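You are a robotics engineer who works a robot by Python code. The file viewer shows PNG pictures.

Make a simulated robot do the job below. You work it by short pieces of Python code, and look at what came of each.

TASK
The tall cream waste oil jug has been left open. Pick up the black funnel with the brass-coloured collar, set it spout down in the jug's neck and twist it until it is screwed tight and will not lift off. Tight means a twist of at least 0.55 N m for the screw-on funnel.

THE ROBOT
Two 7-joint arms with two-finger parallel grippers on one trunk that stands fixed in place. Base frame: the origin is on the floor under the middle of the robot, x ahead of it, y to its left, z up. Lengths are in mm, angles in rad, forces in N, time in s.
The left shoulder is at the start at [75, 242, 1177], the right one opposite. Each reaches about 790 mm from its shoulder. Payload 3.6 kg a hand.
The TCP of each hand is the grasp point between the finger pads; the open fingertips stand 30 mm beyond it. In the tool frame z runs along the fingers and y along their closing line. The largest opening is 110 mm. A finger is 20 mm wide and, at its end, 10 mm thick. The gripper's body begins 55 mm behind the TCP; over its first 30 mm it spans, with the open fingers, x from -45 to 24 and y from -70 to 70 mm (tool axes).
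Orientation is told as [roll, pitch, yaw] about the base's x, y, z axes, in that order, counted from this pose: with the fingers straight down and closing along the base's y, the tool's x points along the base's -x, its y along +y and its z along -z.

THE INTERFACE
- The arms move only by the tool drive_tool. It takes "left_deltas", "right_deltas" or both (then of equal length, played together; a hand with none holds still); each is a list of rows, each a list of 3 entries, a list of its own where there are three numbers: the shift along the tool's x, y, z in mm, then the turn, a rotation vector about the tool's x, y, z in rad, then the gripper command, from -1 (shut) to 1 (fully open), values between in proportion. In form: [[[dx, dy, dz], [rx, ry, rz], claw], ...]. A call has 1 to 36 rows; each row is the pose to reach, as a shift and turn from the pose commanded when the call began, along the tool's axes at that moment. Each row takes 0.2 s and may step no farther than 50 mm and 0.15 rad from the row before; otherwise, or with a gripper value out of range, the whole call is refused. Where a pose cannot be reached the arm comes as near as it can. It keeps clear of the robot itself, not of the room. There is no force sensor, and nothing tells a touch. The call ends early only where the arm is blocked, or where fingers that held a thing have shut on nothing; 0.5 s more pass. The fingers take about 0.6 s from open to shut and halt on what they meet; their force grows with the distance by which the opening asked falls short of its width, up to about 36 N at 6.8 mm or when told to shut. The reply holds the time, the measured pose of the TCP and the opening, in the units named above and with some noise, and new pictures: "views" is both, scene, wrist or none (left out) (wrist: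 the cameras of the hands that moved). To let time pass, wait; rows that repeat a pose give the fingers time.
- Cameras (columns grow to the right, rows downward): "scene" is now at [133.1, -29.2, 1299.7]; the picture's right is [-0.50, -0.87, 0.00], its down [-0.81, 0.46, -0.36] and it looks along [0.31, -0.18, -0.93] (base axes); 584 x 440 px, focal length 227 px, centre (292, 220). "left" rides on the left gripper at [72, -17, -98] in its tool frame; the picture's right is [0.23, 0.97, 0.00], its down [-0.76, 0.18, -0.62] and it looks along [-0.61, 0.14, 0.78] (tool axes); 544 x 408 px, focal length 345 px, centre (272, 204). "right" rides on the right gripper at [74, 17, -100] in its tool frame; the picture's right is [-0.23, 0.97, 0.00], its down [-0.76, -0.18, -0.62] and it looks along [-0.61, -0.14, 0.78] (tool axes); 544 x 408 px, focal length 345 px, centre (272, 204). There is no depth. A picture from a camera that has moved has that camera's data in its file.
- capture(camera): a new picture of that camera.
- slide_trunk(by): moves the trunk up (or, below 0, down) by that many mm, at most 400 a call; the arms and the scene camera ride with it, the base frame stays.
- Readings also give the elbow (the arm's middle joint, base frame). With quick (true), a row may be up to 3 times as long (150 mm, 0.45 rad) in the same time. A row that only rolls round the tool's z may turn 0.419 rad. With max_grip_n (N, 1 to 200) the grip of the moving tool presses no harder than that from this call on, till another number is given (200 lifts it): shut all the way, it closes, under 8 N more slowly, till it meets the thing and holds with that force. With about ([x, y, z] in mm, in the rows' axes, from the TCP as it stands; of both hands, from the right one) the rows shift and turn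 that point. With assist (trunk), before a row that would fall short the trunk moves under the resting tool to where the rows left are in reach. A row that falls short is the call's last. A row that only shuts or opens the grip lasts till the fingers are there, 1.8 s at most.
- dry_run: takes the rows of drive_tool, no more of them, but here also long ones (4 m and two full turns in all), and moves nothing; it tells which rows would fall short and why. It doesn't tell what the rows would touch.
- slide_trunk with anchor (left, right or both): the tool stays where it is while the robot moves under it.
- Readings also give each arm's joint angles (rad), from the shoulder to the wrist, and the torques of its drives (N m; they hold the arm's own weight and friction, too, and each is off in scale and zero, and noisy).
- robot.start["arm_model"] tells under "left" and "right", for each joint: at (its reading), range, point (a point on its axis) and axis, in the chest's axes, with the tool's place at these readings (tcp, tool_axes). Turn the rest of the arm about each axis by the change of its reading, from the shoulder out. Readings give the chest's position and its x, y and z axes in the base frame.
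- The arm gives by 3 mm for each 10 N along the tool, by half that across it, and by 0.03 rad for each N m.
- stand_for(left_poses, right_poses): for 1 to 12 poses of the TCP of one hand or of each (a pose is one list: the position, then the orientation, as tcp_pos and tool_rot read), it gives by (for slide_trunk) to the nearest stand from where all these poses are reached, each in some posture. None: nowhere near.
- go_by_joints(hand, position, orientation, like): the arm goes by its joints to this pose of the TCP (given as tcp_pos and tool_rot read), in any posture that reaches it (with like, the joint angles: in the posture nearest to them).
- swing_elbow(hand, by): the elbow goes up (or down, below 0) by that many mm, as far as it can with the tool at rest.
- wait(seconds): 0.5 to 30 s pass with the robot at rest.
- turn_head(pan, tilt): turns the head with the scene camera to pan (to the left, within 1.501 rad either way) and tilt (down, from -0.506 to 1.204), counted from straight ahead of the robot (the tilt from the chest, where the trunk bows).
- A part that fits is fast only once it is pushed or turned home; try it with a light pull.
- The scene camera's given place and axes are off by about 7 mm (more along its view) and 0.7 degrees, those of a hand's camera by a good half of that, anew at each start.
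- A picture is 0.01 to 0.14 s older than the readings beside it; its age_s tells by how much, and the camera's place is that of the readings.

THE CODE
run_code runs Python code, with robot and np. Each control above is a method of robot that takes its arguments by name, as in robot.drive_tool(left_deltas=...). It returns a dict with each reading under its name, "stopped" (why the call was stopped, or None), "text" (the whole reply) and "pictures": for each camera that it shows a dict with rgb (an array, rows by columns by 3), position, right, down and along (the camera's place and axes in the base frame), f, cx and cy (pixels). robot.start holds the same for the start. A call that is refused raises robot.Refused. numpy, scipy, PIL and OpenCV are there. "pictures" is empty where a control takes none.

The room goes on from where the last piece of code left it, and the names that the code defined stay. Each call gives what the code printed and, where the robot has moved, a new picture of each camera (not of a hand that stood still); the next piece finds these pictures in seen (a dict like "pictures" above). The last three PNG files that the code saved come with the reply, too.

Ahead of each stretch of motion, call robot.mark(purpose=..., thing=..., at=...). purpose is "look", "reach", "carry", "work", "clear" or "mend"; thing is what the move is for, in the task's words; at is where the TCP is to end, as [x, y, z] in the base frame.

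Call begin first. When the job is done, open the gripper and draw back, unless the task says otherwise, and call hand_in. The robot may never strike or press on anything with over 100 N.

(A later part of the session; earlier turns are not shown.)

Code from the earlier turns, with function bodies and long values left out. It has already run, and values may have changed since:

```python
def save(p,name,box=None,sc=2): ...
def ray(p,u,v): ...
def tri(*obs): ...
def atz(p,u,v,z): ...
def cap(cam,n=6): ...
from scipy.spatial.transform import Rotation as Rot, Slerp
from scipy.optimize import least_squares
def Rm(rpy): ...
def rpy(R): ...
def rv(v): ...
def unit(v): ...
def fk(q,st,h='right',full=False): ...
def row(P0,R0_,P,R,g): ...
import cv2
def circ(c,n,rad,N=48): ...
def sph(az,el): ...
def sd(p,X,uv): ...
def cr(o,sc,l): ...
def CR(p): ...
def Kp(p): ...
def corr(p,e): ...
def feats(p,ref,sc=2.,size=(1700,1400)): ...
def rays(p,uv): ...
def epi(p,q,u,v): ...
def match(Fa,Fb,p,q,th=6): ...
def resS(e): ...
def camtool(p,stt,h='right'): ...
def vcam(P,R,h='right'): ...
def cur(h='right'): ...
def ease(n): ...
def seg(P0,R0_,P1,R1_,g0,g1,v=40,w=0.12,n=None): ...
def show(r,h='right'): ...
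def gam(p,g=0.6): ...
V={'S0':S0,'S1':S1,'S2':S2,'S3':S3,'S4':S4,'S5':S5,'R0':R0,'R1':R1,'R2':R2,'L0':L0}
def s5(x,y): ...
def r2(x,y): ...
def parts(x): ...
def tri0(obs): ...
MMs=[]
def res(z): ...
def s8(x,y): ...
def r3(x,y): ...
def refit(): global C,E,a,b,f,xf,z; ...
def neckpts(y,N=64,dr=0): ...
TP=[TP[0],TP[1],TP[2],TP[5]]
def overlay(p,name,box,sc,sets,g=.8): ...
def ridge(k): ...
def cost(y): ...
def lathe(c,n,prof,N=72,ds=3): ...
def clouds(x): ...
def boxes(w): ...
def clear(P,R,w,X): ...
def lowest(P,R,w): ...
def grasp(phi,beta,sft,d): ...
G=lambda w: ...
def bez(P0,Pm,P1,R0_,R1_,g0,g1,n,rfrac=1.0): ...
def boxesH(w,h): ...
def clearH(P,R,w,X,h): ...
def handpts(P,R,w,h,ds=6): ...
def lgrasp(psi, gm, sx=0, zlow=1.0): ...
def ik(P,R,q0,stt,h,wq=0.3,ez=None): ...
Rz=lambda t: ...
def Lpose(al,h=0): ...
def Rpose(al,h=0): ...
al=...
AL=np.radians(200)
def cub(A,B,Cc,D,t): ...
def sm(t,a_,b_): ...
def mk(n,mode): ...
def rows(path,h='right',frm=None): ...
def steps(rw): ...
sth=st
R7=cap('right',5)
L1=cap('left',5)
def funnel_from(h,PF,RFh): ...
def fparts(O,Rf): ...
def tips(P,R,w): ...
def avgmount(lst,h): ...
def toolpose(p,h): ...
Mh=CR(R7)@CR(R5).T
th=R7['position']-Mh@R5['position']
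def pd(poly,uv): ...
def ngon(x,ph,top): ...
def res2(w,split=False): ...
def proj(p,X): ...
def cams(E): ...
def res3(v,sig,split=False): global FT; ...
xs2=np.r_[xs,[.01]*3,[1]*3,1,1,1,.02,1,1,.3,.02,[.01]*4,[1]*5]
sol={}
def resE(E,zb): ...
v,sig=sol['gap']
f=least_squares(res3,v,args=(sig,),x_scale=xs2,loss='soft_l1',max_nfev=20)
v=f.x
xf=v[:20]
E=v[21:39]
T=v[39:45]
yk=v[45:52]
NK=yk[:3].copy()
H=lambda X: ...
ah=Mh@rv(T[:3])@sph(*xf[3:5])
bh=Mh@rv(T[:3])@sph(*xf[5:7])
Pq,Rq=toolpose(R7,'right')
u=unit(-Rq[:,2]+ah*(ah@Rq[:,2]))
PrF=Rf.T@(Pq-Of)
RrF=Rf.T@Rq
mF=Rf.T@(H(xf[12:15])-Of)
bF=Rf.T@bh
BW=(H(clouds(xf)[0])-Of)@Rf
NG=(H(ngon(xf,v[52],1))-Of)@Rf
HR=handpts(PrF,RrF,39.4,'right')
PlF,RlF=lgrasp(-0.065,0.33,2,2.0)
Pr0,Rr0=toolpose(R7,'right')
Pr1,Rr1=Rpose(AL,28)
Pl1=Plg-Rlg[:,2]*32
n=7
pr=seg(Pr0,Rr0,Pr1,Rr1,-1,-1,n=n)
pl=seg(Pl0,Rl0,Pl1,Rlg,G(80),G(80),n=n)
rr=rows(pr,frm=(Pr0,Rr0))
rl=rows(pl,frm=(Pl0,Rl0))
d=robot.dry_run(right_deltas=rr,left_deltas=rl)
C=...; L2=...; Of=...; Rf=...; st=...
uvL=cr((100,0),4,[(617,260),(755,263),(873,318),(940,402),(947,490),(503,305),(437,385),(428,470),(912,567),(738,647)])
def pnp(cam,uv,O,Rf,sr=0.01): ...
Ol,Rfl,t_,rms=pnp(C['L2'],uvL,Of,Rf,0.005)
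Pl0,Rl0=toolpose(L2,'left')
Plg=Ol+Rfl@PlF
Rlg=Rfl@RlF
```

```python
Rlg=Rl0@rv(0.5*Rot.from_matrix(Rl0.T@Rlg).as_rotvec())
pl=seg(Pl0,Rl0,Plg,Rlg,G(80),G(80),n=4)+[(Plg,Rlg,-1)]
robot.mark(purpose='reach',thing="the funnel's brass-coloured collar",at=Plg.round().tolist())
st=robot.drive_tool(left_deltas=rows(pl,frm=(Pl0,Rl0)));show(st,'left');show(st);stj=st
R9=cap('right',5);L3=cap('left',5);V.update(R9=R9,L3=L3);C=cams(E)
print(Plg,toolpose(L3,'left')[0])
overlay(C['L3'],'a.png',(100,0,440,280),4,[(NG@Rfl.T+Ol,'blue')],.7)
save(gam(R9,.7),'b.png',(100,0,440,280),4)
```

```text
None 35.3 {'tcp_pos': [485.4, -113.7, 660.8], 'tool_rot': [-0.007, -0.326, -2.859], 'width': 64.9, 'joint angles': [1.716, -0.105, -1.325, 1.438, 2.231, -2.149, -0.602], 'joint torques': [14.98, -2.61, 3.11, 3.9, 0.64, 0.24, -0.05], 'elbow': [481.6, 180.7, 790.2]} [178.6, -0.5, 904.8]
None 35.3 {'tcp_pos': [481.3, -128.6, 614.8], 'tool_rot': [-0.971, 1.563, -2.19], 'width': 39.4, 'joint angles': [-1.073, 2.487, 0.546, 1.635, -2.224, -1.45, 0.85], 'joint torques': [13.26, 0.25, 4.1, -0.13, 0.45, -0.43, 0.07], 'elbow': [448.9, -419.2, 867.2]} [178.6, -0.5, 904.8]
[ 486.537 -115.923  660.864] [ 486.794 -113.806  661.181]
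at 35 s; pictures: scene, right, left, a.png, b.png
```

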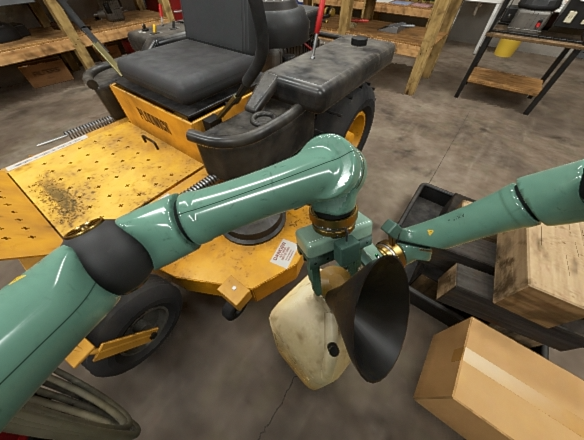

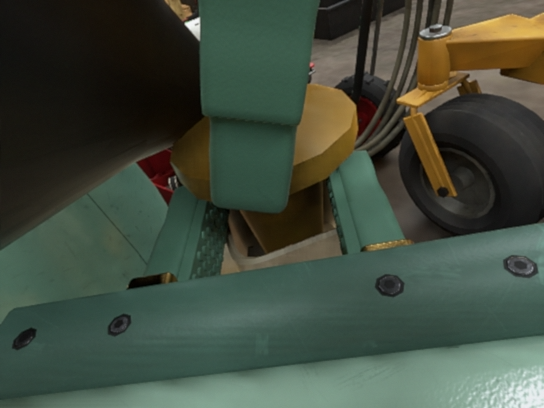

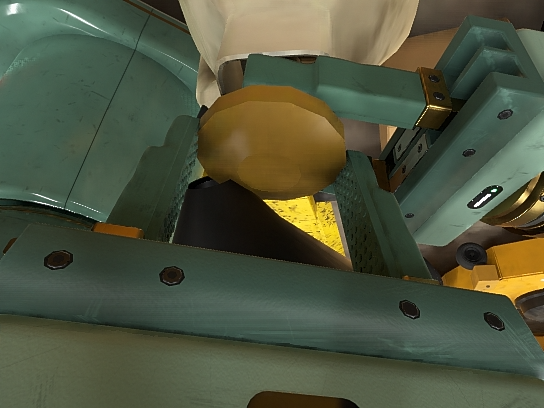

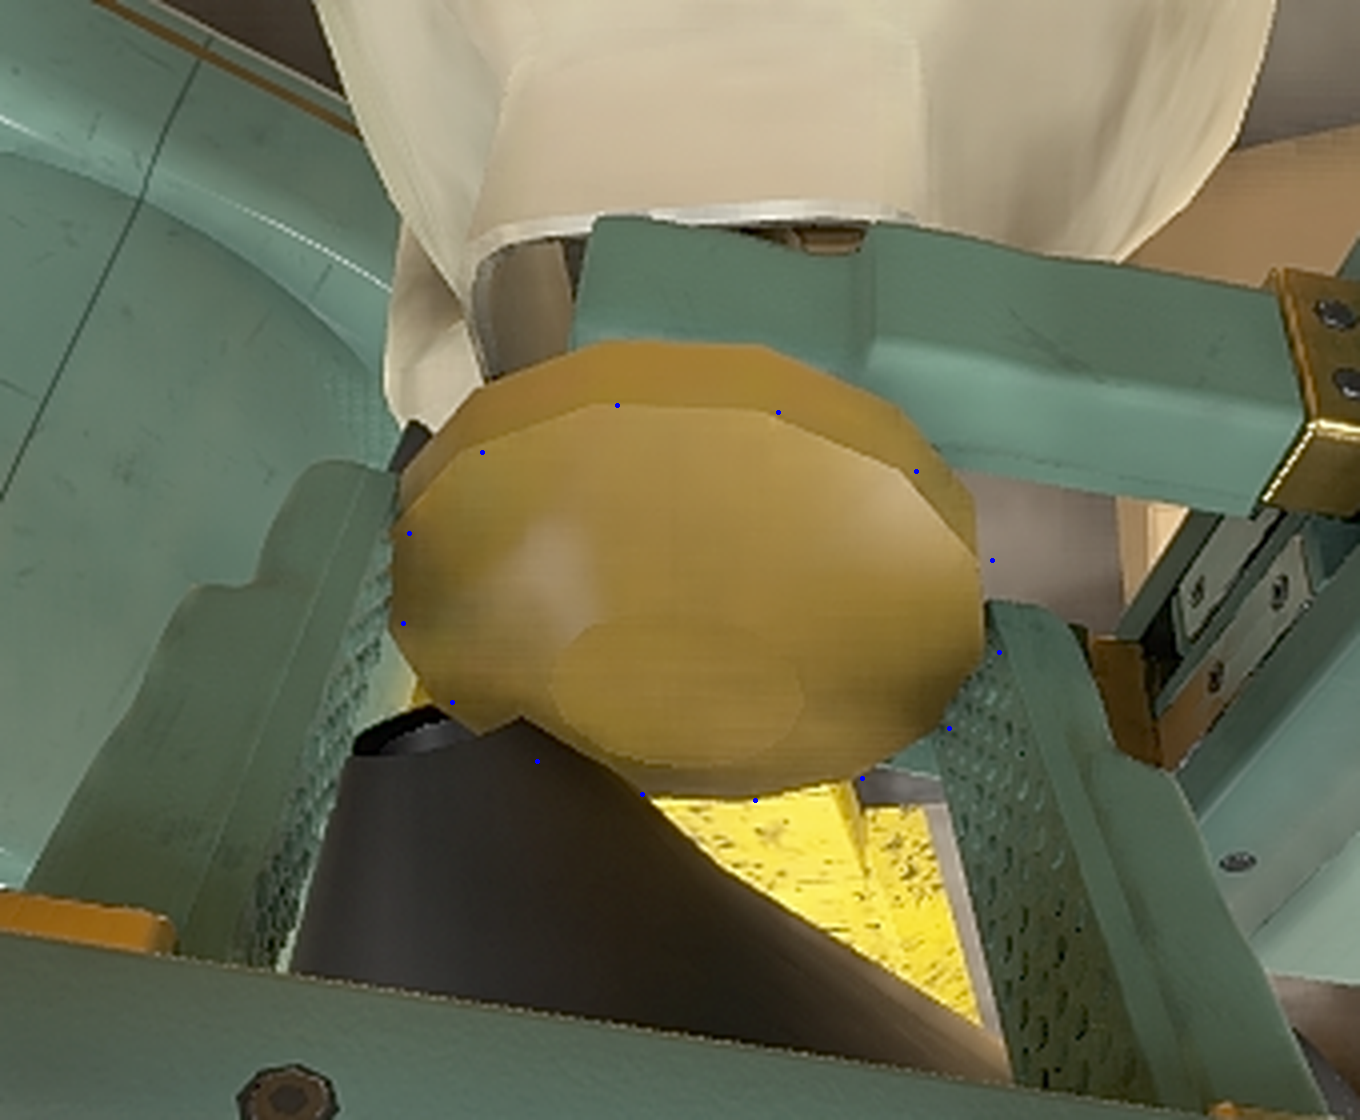

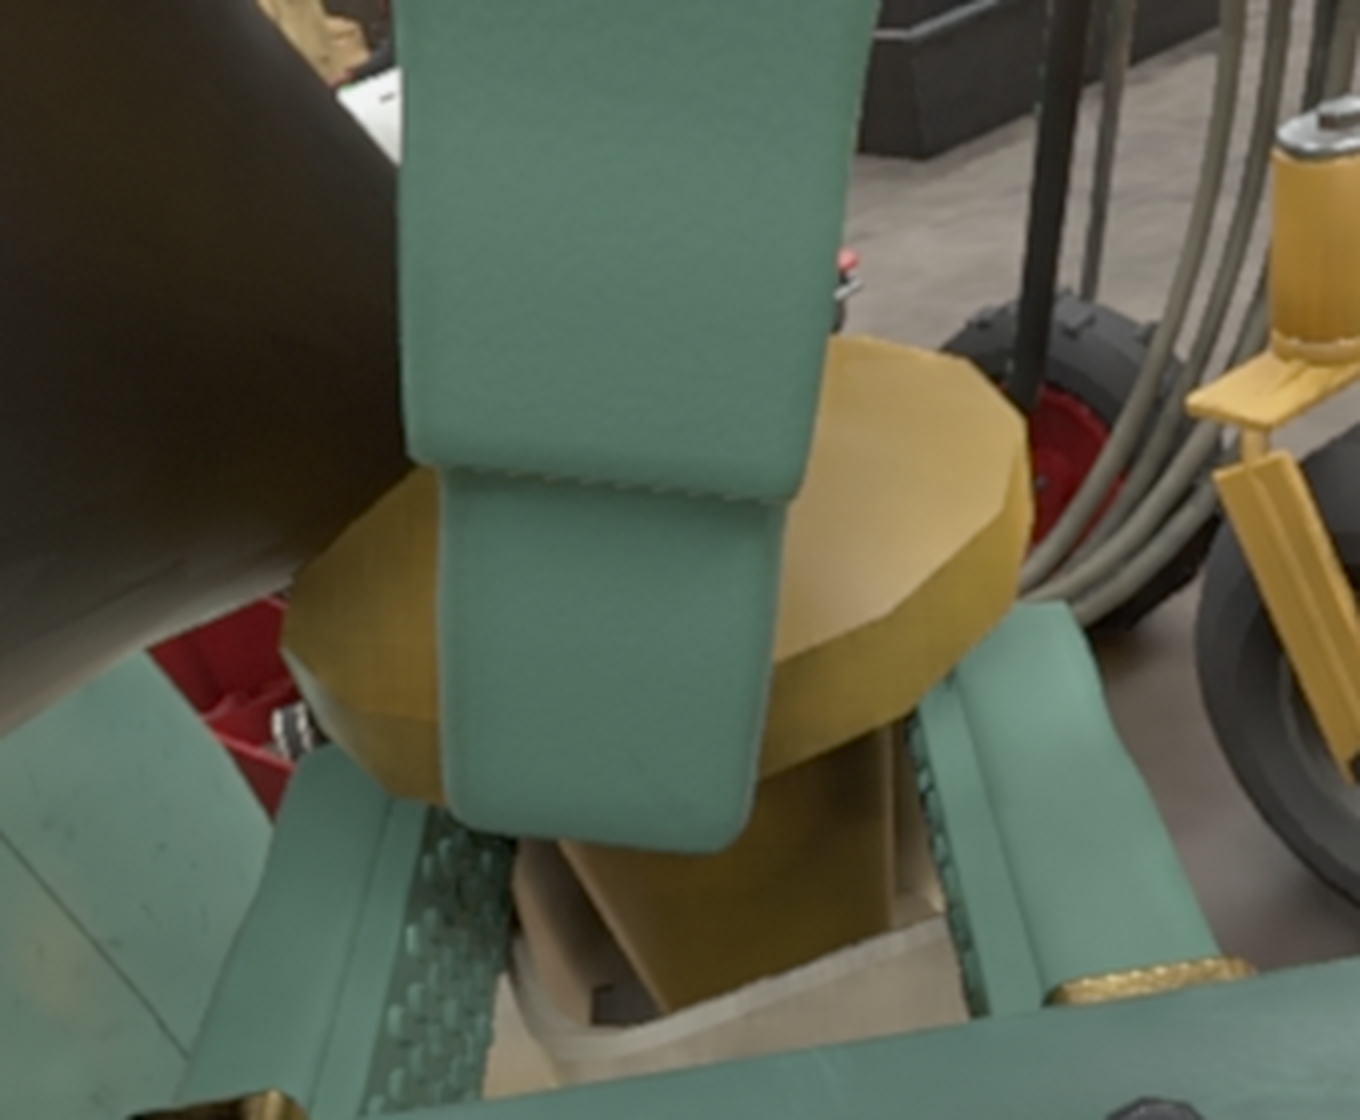

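```python
Pr0,Rr0=toolpose(R9,'right');Pr1=Pr0-Rr0[:,2]*185+[0,0,0]
pr=[(Pr0,Rr0,G(52))]+seg(Pr0,Rr0,Pr1,Rr0,G(52),G(52),n=7)
d=robot.dry_run(right_deltas=rows(pr,frm=(Pr0,Rr0)));print(d['text'])
if 'short' not in d['text']:
    robot.mark(purpose='clear',thing="the funnel's spout",at=Pr1.round().tolist())
    st=robot.drive_tool(right_deltas=rows(pr,frm=(Pr0,Rr0)));show(st,'left');show(st);stk=st
    R10=cap('right',5);L4=cap('left',5);S11=cap('scene',3);V.update(R10=R10,L4=L4);C=cams(E)
    overlay(C['L4'],'a.png',(100,0,440,280),4,[(NG@Rfl.T+Ol,'blue')],.7)
    overlay(C['R10'],'b.png',(200,0,380,130),7,[(neckpts(yk),'magenta'),(NG@Rf.T+Of,'blue')],.8)
```

```text
every row is in reach
None 37.7 {'tcp_pos': [485.9, -113.7, 660.9], 'tool_rot': [-0.007, -0.326, -2.859], 'width': 64.9, 'joint angles': [1.712, -0.106, -1.325, 1.433, 2.231, -2.149, -0.606], 'joint torques': [14.36, -2.99, 3.18, 3.54, 0.43, 0.27, -0.05], 'elbow': [481.8, 181.0, 791.7]} [177.7, 0.0, 905.5]
None 37.7 {'tcp_pos': [545.2, -302.4, 619.0], 'tool_rot': [-0.713, 1.556, -1.932], 'width': 52.6, 'joint angles': [-1.162, 2.417, 0.463, 1.011, -1.869, -2.3, 1.403], 'joint torques': [13.41, -0.18, 2.47, -2.82, 0.54, -0.14, 0.06], 'elbow': [432.2, -438.8, 845.0]} [177.7, 0.0, 905.5]
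at 38 s; pictures: scene, right, a.png, b.png
```

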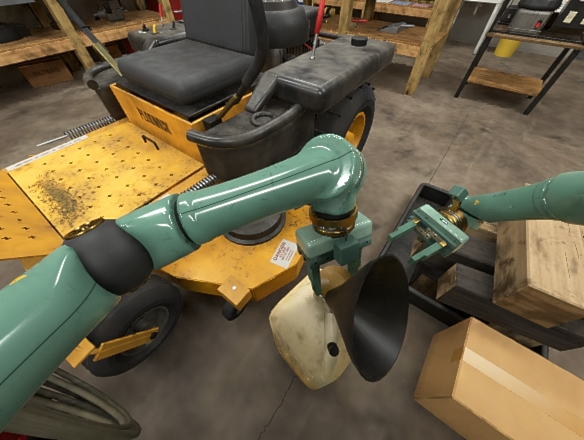

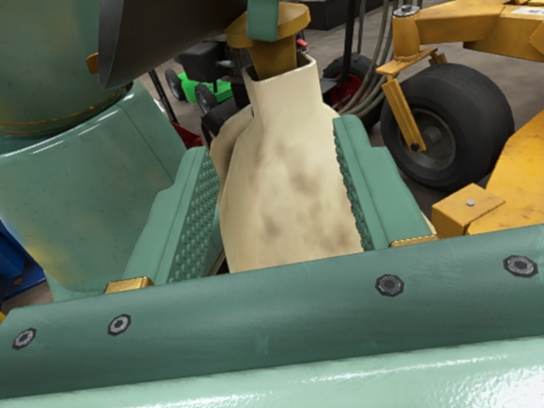

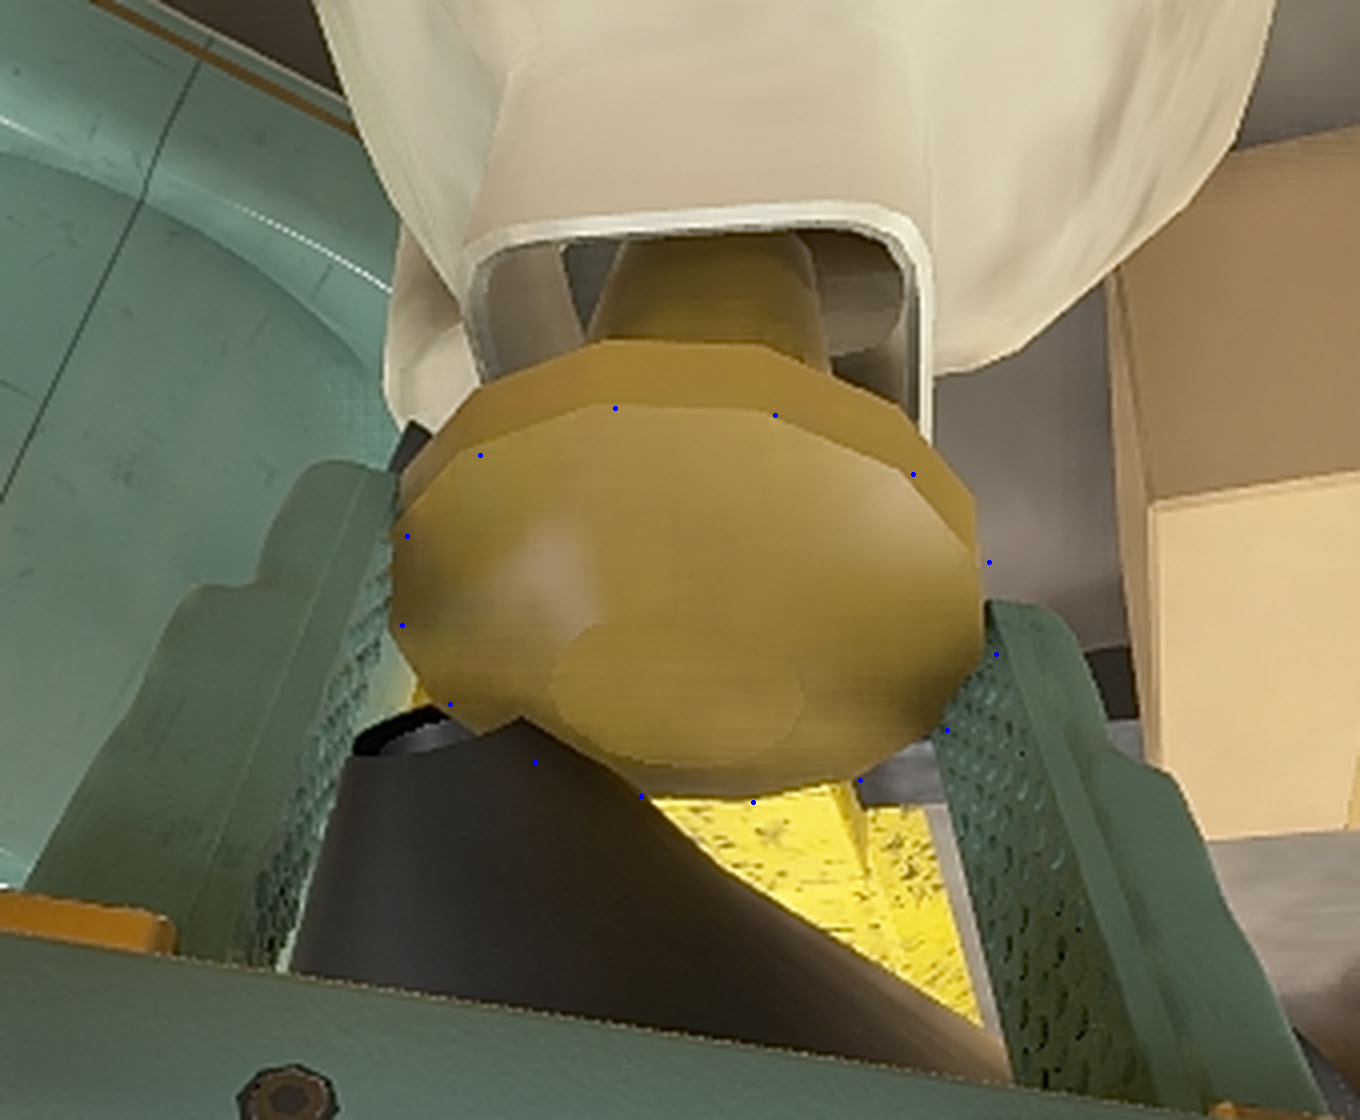

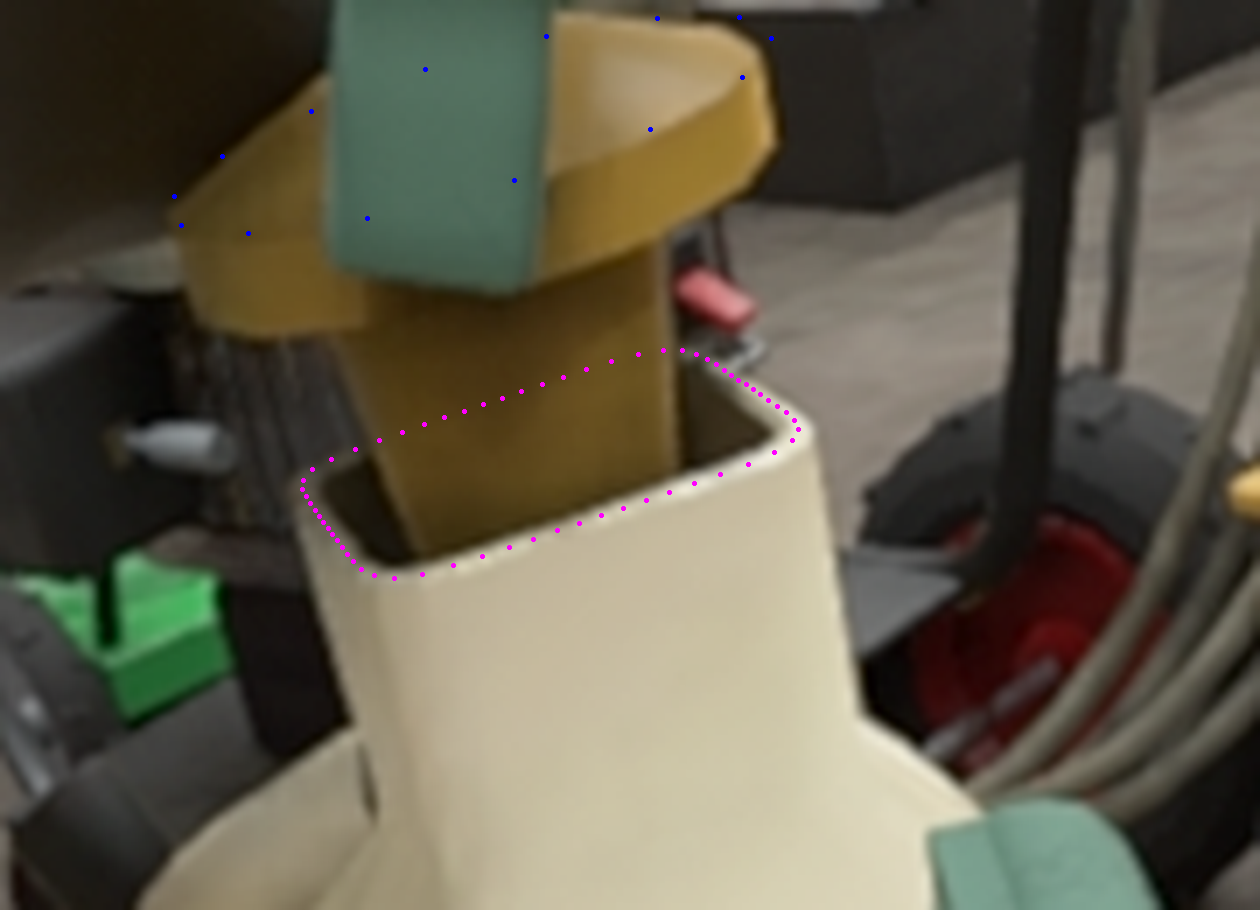

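```python
uvL=cr((100,0),4,[(607,405),(767,411),(903,470),(978,557),(985,650),(470,453),(396,533),(388,622),(935,727),(850,778),(742,800)])
Ol,Rfl,t_,rms=pnp(C['L4'],uvL,Ol,Rfl,0.01);print(t_,rms,Ol,Rfl[:,2])
P_,R_=toolpose(L4,'left');PlF2=Rfl.T@(P_-Ol);RlF2=Rfl.T@R_;print(PlF2,PlF,Rot.from_matrix(RlF.T@RlF2).as_rotvec())
nL=cr((100,0),4,[(470,285),(482,250),(530,232),(650,221),(780,210),(860,213),(905,235),(924,290),(926,400),(484,370)])
nR=cr((200,0),7,[(305,490),(330,468),(335,535),(385,573),(450,561),(600,513),(750,465),(797,430),(760,392),(700,355)])
o=least_squares(lambda t:np.r_[pd(proj(C['L4'],neckpts(yk)+t),nL)/.5,t/5],np.zeros(3));print('neck in L',o.x,o.fun.round(1),'funnel-neck',Ol-NK-o.x)
o=least_squares(lambda t:np.r_[pd(proj(C['R10'],neckpts(yk)+t),nR)/.5,t/1],np.zeros(3));print('neck in R',o.x);tR=o.x
cR=cr((200,0),7,[(168,215),(195,315),(260,337),(340,329),(600,262),(720,205),(765,175),(777,140),(765,60),(730,28)])
o=least_squares(lambda t:np.r_[sd(C['R10'],fparts(Of+t,Rf)['collar'],cR)/.5,t/1.5],np.zeros(3));print('collar in R',Of+o.x-NK-tR,o.fun.round(1))
for i in range(3):
    d=robot.dry_run(left_deltas=[[[0,0,0],[0,0,0],-1]]);print(d.keys())
```

```text
[-0.414  1.35  -0.104  0.009  0.007 -0.01 ] 0.530262369241025 [ 478.844 -116.327  627.085] [ 0.003 -0.021  1.   ]
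[-8.896 -0.277 34.071] [-7.705  0.502 33.622] [-0.014  0.003 -0.003]
neck in L [5.288 1.683 1.558] [-0.9  0.1 -0.7 -0.2  1.2  0.2 -0.7 -0.4  1.1  1.   1.1  0.3  0.3] funnel-neck [-3.578 -1.558 24.022]
neck in R [-0.005  0.464 -0.017]
collar in R [ 0.651 -2.697 27.62 ] [ 0.4  1.   0.7 -0.5 -0.4 -0.2  1.1  0.1  0.4  0.5 -0.  -1.4 -0.2]
dict_keys(['stopped', 'text', 'every row is in reach', 'pictures'])
dict_keys(['stopped', 'text', 'every row is in reach', 'pictures'])
dict_keys(['stopped', 'text', 'every row is in reach', 'pictures'])
at 38 s; pictures: scene
```

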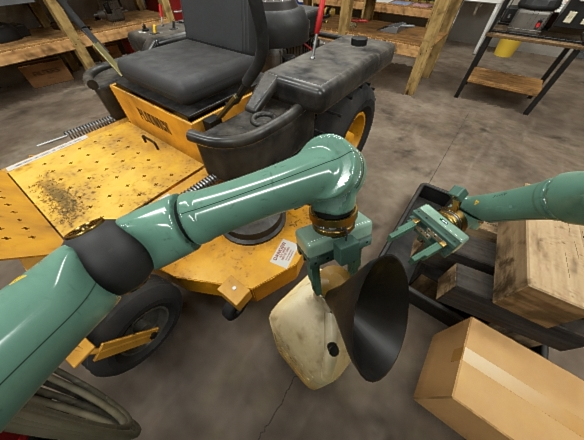

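```python
Pl0,Rl0=toolpose(L4,'left')
Rf0=rv([-0.010,-0.003,0])@Rfl   # best estimate of the funnel's frame
PlF2=Rf0.T@(Pl0-Ol);RlF2=Rf0.T@Rl0
al0=np.arctan2(Rf0[1,0],Rf0[0,0]);SEAT=Ol+[0.7,0.3,-27.0]
def LP(al,h):return SEAT+[0,0,h]+Rz(al)@PlF2,Rz(al)@RlF2
cmd=(Pl0,Rl0);LOG=[]
def Jac(q,stt,h='left'):
    P,R=fk(q,stt,h);O=P-R@RlF2.T@PlF2;J=np.zeros((6,7))
    for i in range(7):
        qq=np.array(q,float);qq[i]+=1e-5;P2,R2_=fk(qq,stt,h);J[:3,i]=(P2-R2_@RlF2.T@PlF2-O)/1e-5/1000;J[3:,i]=Rot.from_matrix(R2_@np.linalg.inv(R)).as_rotvec()/1e-5
    return J
def ldrive(path,**kw):
    global st,cmd
    st=robot.drive_tool(left_deltas=rows(path,frm=cmd),**kw);cmd=path[-1][:2];LOG.append((st,cmd));rep()
def rep():
    show(st,'left')
    for nm,(P,R) in(('read',cur('left')),('fk',fk(st['left_joint angles'],st,'left'))):
        O=P-R@RlF2.T@PlF2;Oc=cmd[0]-cmd[1]@RlF2.T@PlF2
        print(nm,'collar-seat',(O-SEAT).round(1),'pos err',(O-Oc).round(1),'rot err',Rot.from_matrix(R@cmd[1].T).as_rotvec().round(4))
robot.mark(purpose='carry',thing="black funnel down onto the jug's neck",at=LP(al0,0)[0].round().tolist())
ldrive(seg(*cmd,*LP(al0,11),-1,-1,n=4))
R11=cap('right',3);L5=cap('left',3)
save(gam(L5,.7),'a.png',(100,0,440,280),4);save(gam(R11,.8),'b.png',(200,0,380,130),7)
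```

```text
None 38.8 {'tcp_pos': [485.3, -113.9, 644.3], 'tool_rot': [0.0, -0.332, -2.864], 'width': 64.9, 'joint angles': [1.672, -0.101, -1.325, 1.428, 2.18, -2.131, -0.639], 'joint torques': [14.7, -2.55, 3.26, 4.5, 0.42, 0.29, -0.07], 'elbow': [479.0, 183.0, 774.1]} [177.8, 0.0, 905.4]
read collar-seat [-2.8 -0.7 10.2] pos err [-2.8 -0.7 -0.8] rot err [ 0.001  0.005 -0.001]
fk collar-seat [-1.8  0.4 11.3] pos err [-1.8  0.4  0.3] rot err [0.002 0.003 0.001]
at 39 s; pictures: scene, right, left, a.png, b.png
```

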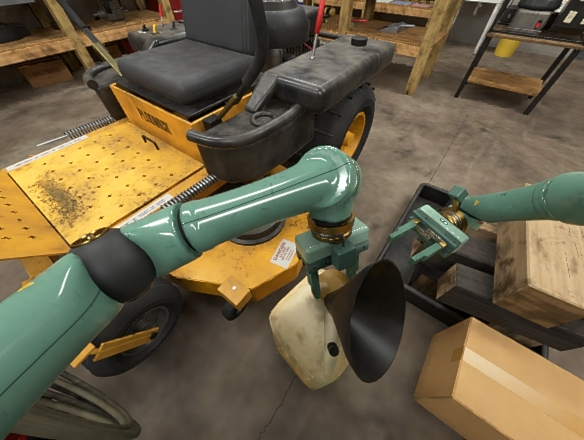

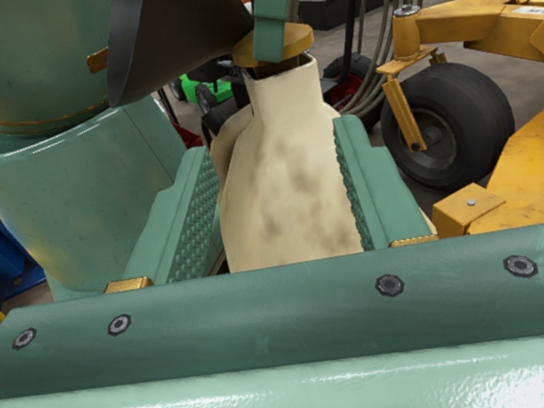

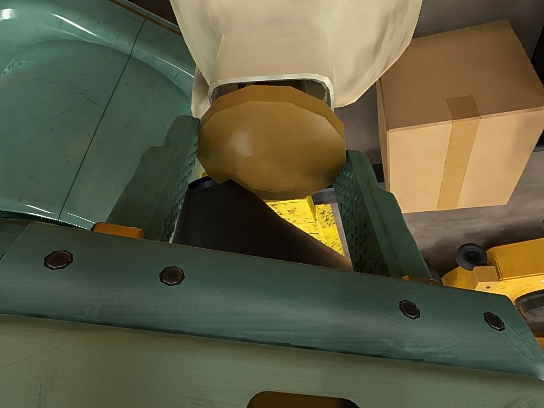

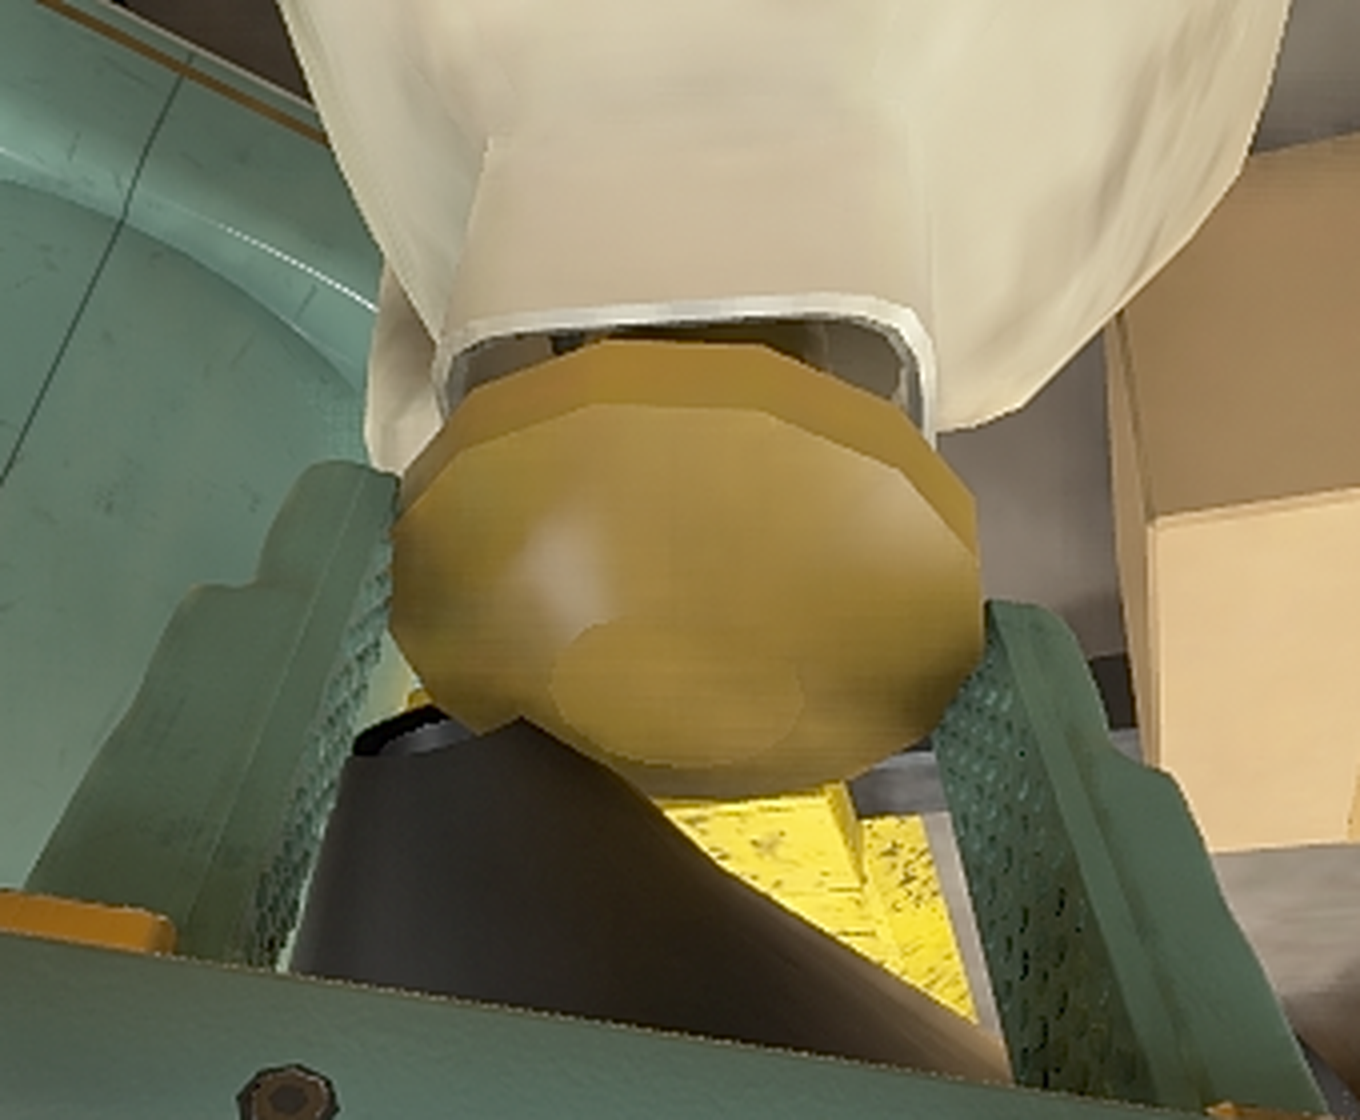

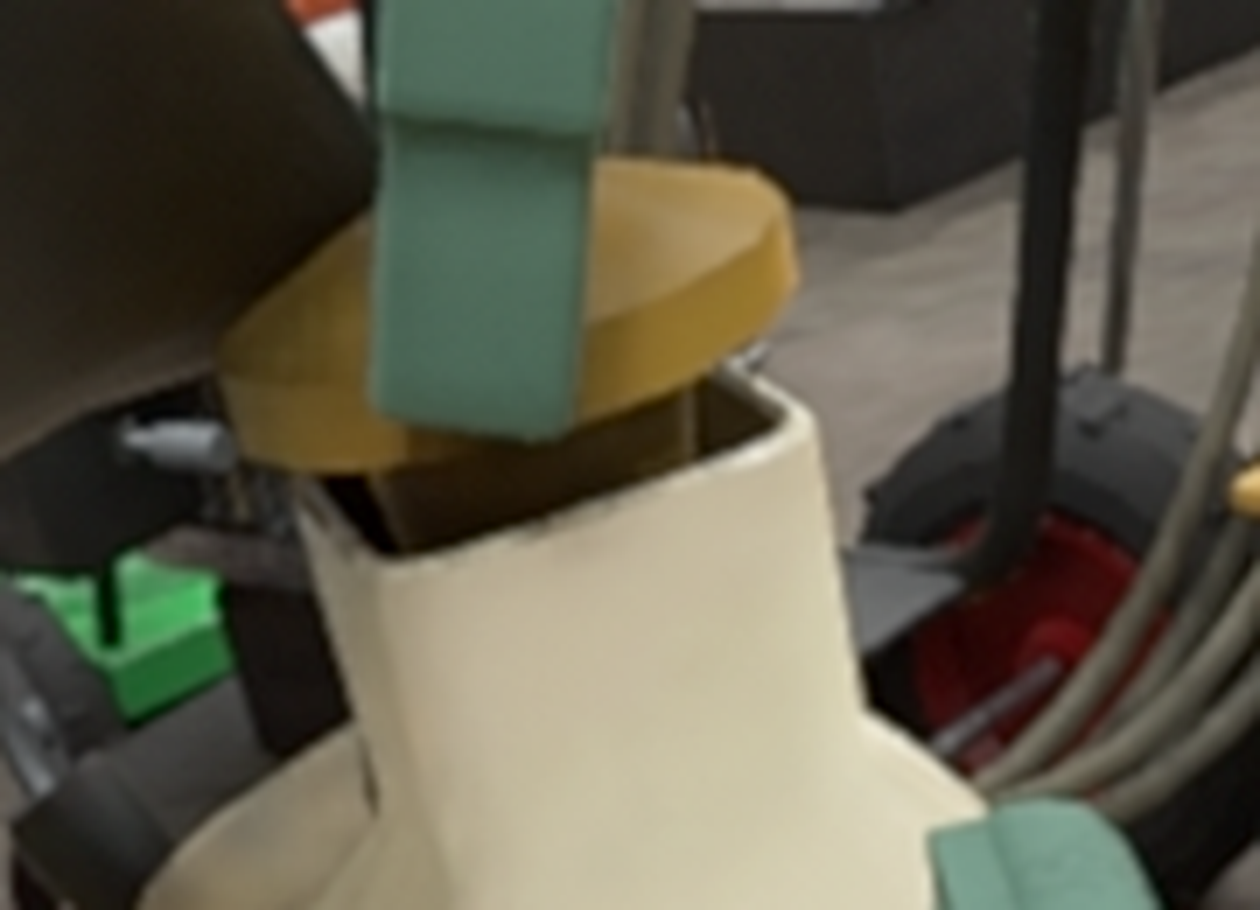

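```python
ldrive(seg(*cmd,*LP(al0,-1.5),-1,-1,n=4))
R12=cap('right',3);L6=cap('left',3)
save(gam(L6,.7),'a.png',(100,0,440,280),4);save(gam(R12,.8),'b.png',(200,0,380,130),7)
J=Jac(st['left_joint angles'],st);print(J)
print(np.linalg.lstsq(J.T,np.array(st['left_joint torques'])-LOG[0][0]['left_joint torques'],rcond=None)[0])
```

```text
None 39.8 {'tcp_pos': [487.2, -112.9, 637.4], 'tool_rot': [0.003, -0.332, -2.863], 'width': 64.9, 'joint angles': [1.649, -0.103, -1.323, 1.414, 2.154, -2.122, -0.663], 'joint torques': [10.37, -2.54, 0.59, 3.37, -0.34, 0.12, -0.13], 'elbow': [476.6, 182.6, 772.4]} [175.5, -0.0, 905.4]
read collar-seat [-0.9  0.2  3.3] pos err [-0.9  0.2  4.8] rot err [-0.002  0.004  0.001]
fk collar-seat [-3.2 -0.7  2.9] pos err [-3.2 -0.7  4.4] rot err [-0.004  0.006  0.   ]
[[ 0.293  0.325  0.12  -0.218 -0.211 -0.107 -0.   ]
 [ 0.     0.381 -0.146 -0.075 -0.019 -0.154  0.003]
 [ 0.284 -0.151  0.294  0.129  0.069  0.049 -0.   ]
 [ 0.     0.42  -0.903 -0.43  -0.154 -0.515  0.315]
 [-1.     0.     0.103 -0.244  0.969  0.565  0.094]
 [-0.     0.907  0.418 -0.869 -0.196  0.645  0.945]]
[ -0.103  -4.367 -13.997  -0.603   0.062  -0.091]
at 40 s; pictures: scene, left, a.png, b.png
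```

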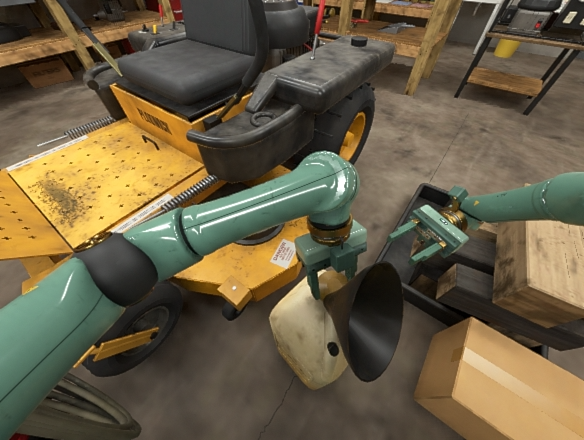

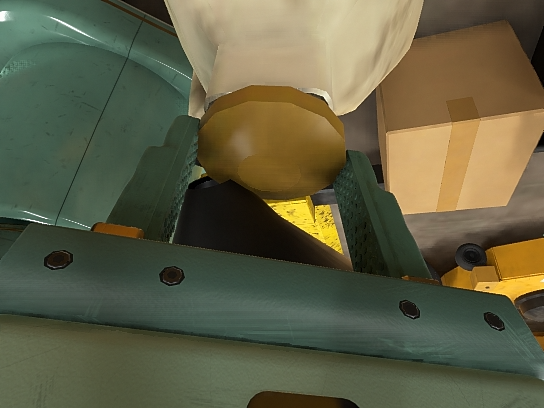

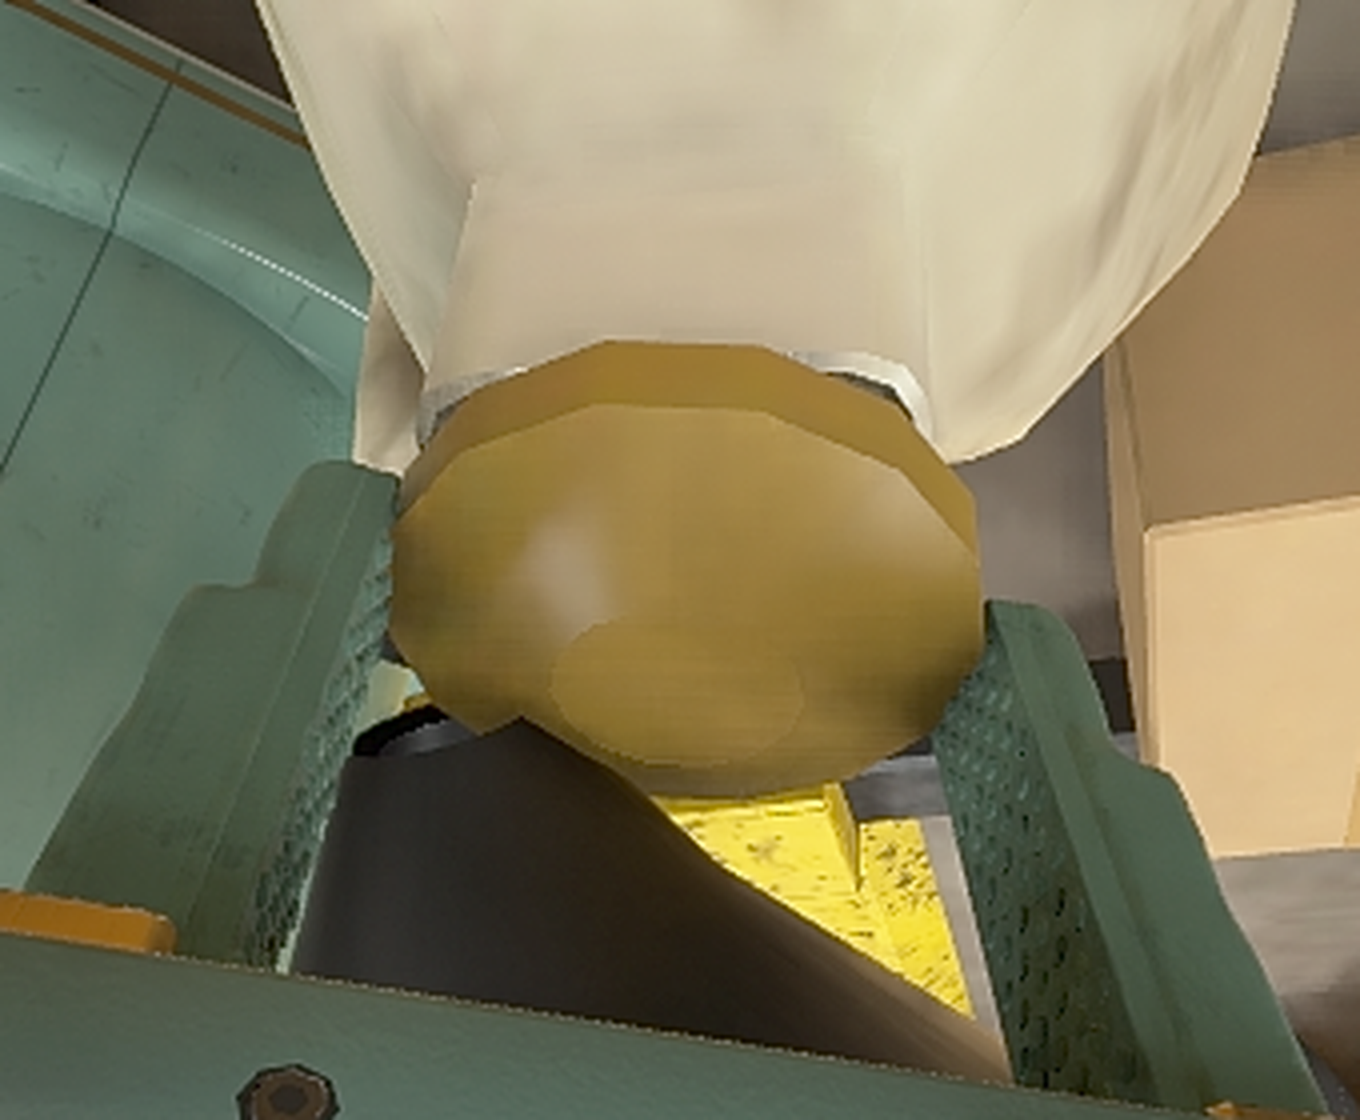

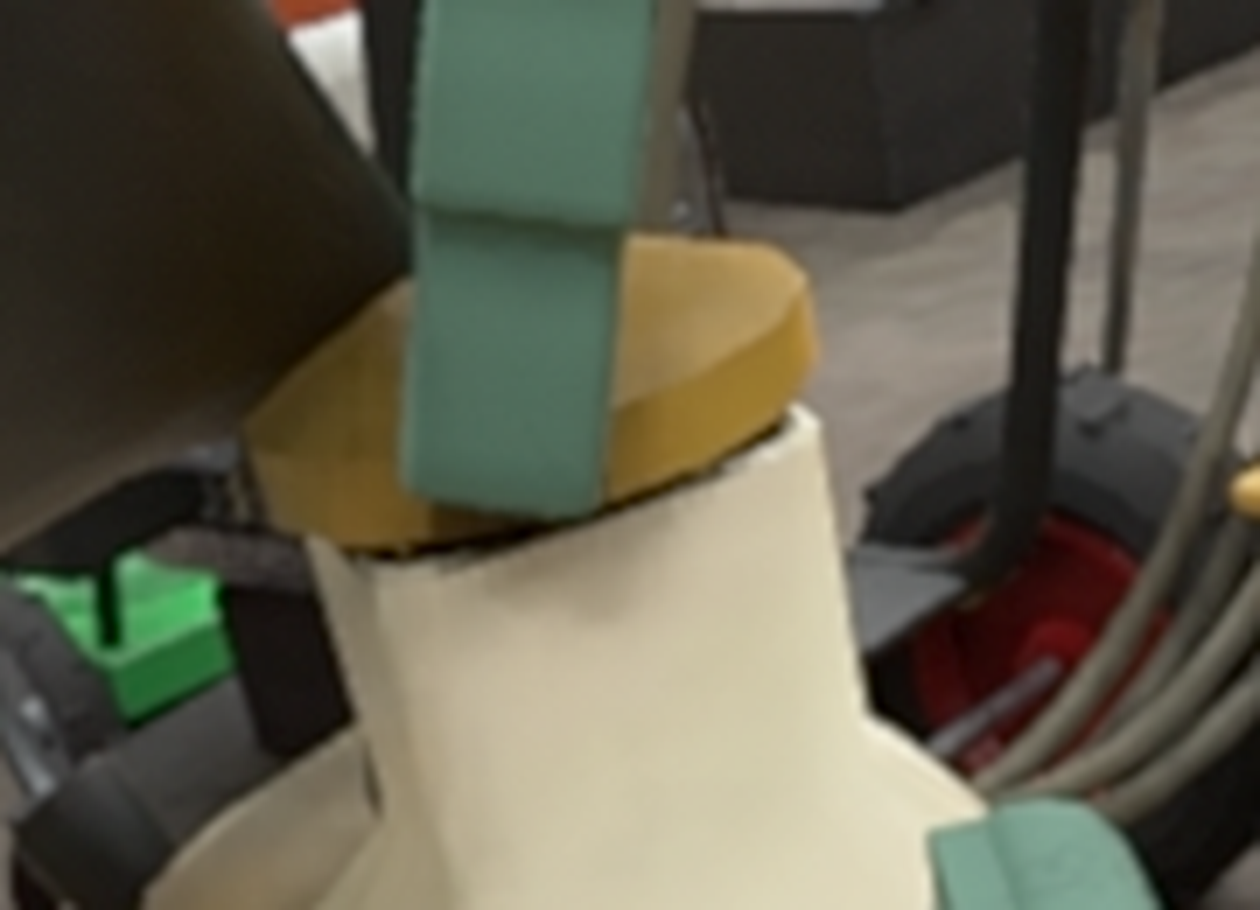

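```python
def twist(d,h,dt=0.1):
    global al,hc
    n=max(1,int(np.ceil(abs(d)/dt)));path=[(*LP(al-d*(i+1)/n,hc+(h-hc)*(i+1)/n),-1) for i in range(n)]
    al-=d;hc=h;ldrive(path);print('turned deg',round(np.degrees(al0-al),1))
def jugshift(p,ref):
    o=[]
    for (x0,y0,x1,y1) in((205,105,255,200),(315,85,340,115),(240,85,262,110)):
        A=ref['rgb'][y0:y1,x0:x1].astype(np.float32).mean(2);B=p['rgb'][y0:y1,x0:x1].astype(np.float32).mean(2)
        try:W=cv2.findTransformECC(A,B,np.eye(2,3,dtype=np.float32),cv2.MOTION_TRANSLATION)[1];o.append(round(float(W[0,2]),2))
        except Exception:o.append(99)
    return o
al=al0;hc=-1.5
print(robot.dry_run(left_deltas=rows([(*LP(al0-0.1*i,0),-1) for i in range(1,37)],frm=cmd))['text'])
robot.mark(purpose='work',thing="twist the black funnel tight in the jug's neck",at=LP(al0-1.5,0)[0].round().tolist())
twist(0.2,-0.7)
R13=cap('right',3);L7=cap('left',3);print(jugshift(R13,R12))
save(gam(L7,.7),'a.png',(100,0,440,280),4);save(gam(R13,.8),'b.png',(200,0,380,130),7)
```

```text
left hand would fall short: row 32, 33, 34, 35, 36 (row 32: joint 6, 7 at its end (1 is at the shoulder); short by 2.0 mm and 0.105 rad; another posture of the arm reaches the last pose; with assist the robot looks for a place from which the rows are in reach)
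None 40.6 {'tcp_pos': [486.0, -114.6, 636.0], 'tool_rot': [0.006, -0.333, -3.055], 'width': 64.9, 'joint angles': [1.649, -0.15, -1.312, 1.353, 2.206, -2.231, -0.796], 'joint torques': [11.56, -2.42, 0.98, 2.88, -0.15, -0.37, -0.19], 'elbow': [471.1, 167.2, 774.7]} [177.4, 0.1, 904.0]
read collar-seat [-2.5  0.1  1.9] pos err [-2.5  0.1  2.6] rot err [-0.004  0.005  0.01 ]
fk collar-seat [-1.6 -0.3  2.2] pos err [-1.6 -0.3  2.9] rot err [-0.003  0.004  0.007]
turned deg 11.5
[-0.03, -0.19, -0.43]
at 41 s; pictures: scene, left, a.png, b.png
```

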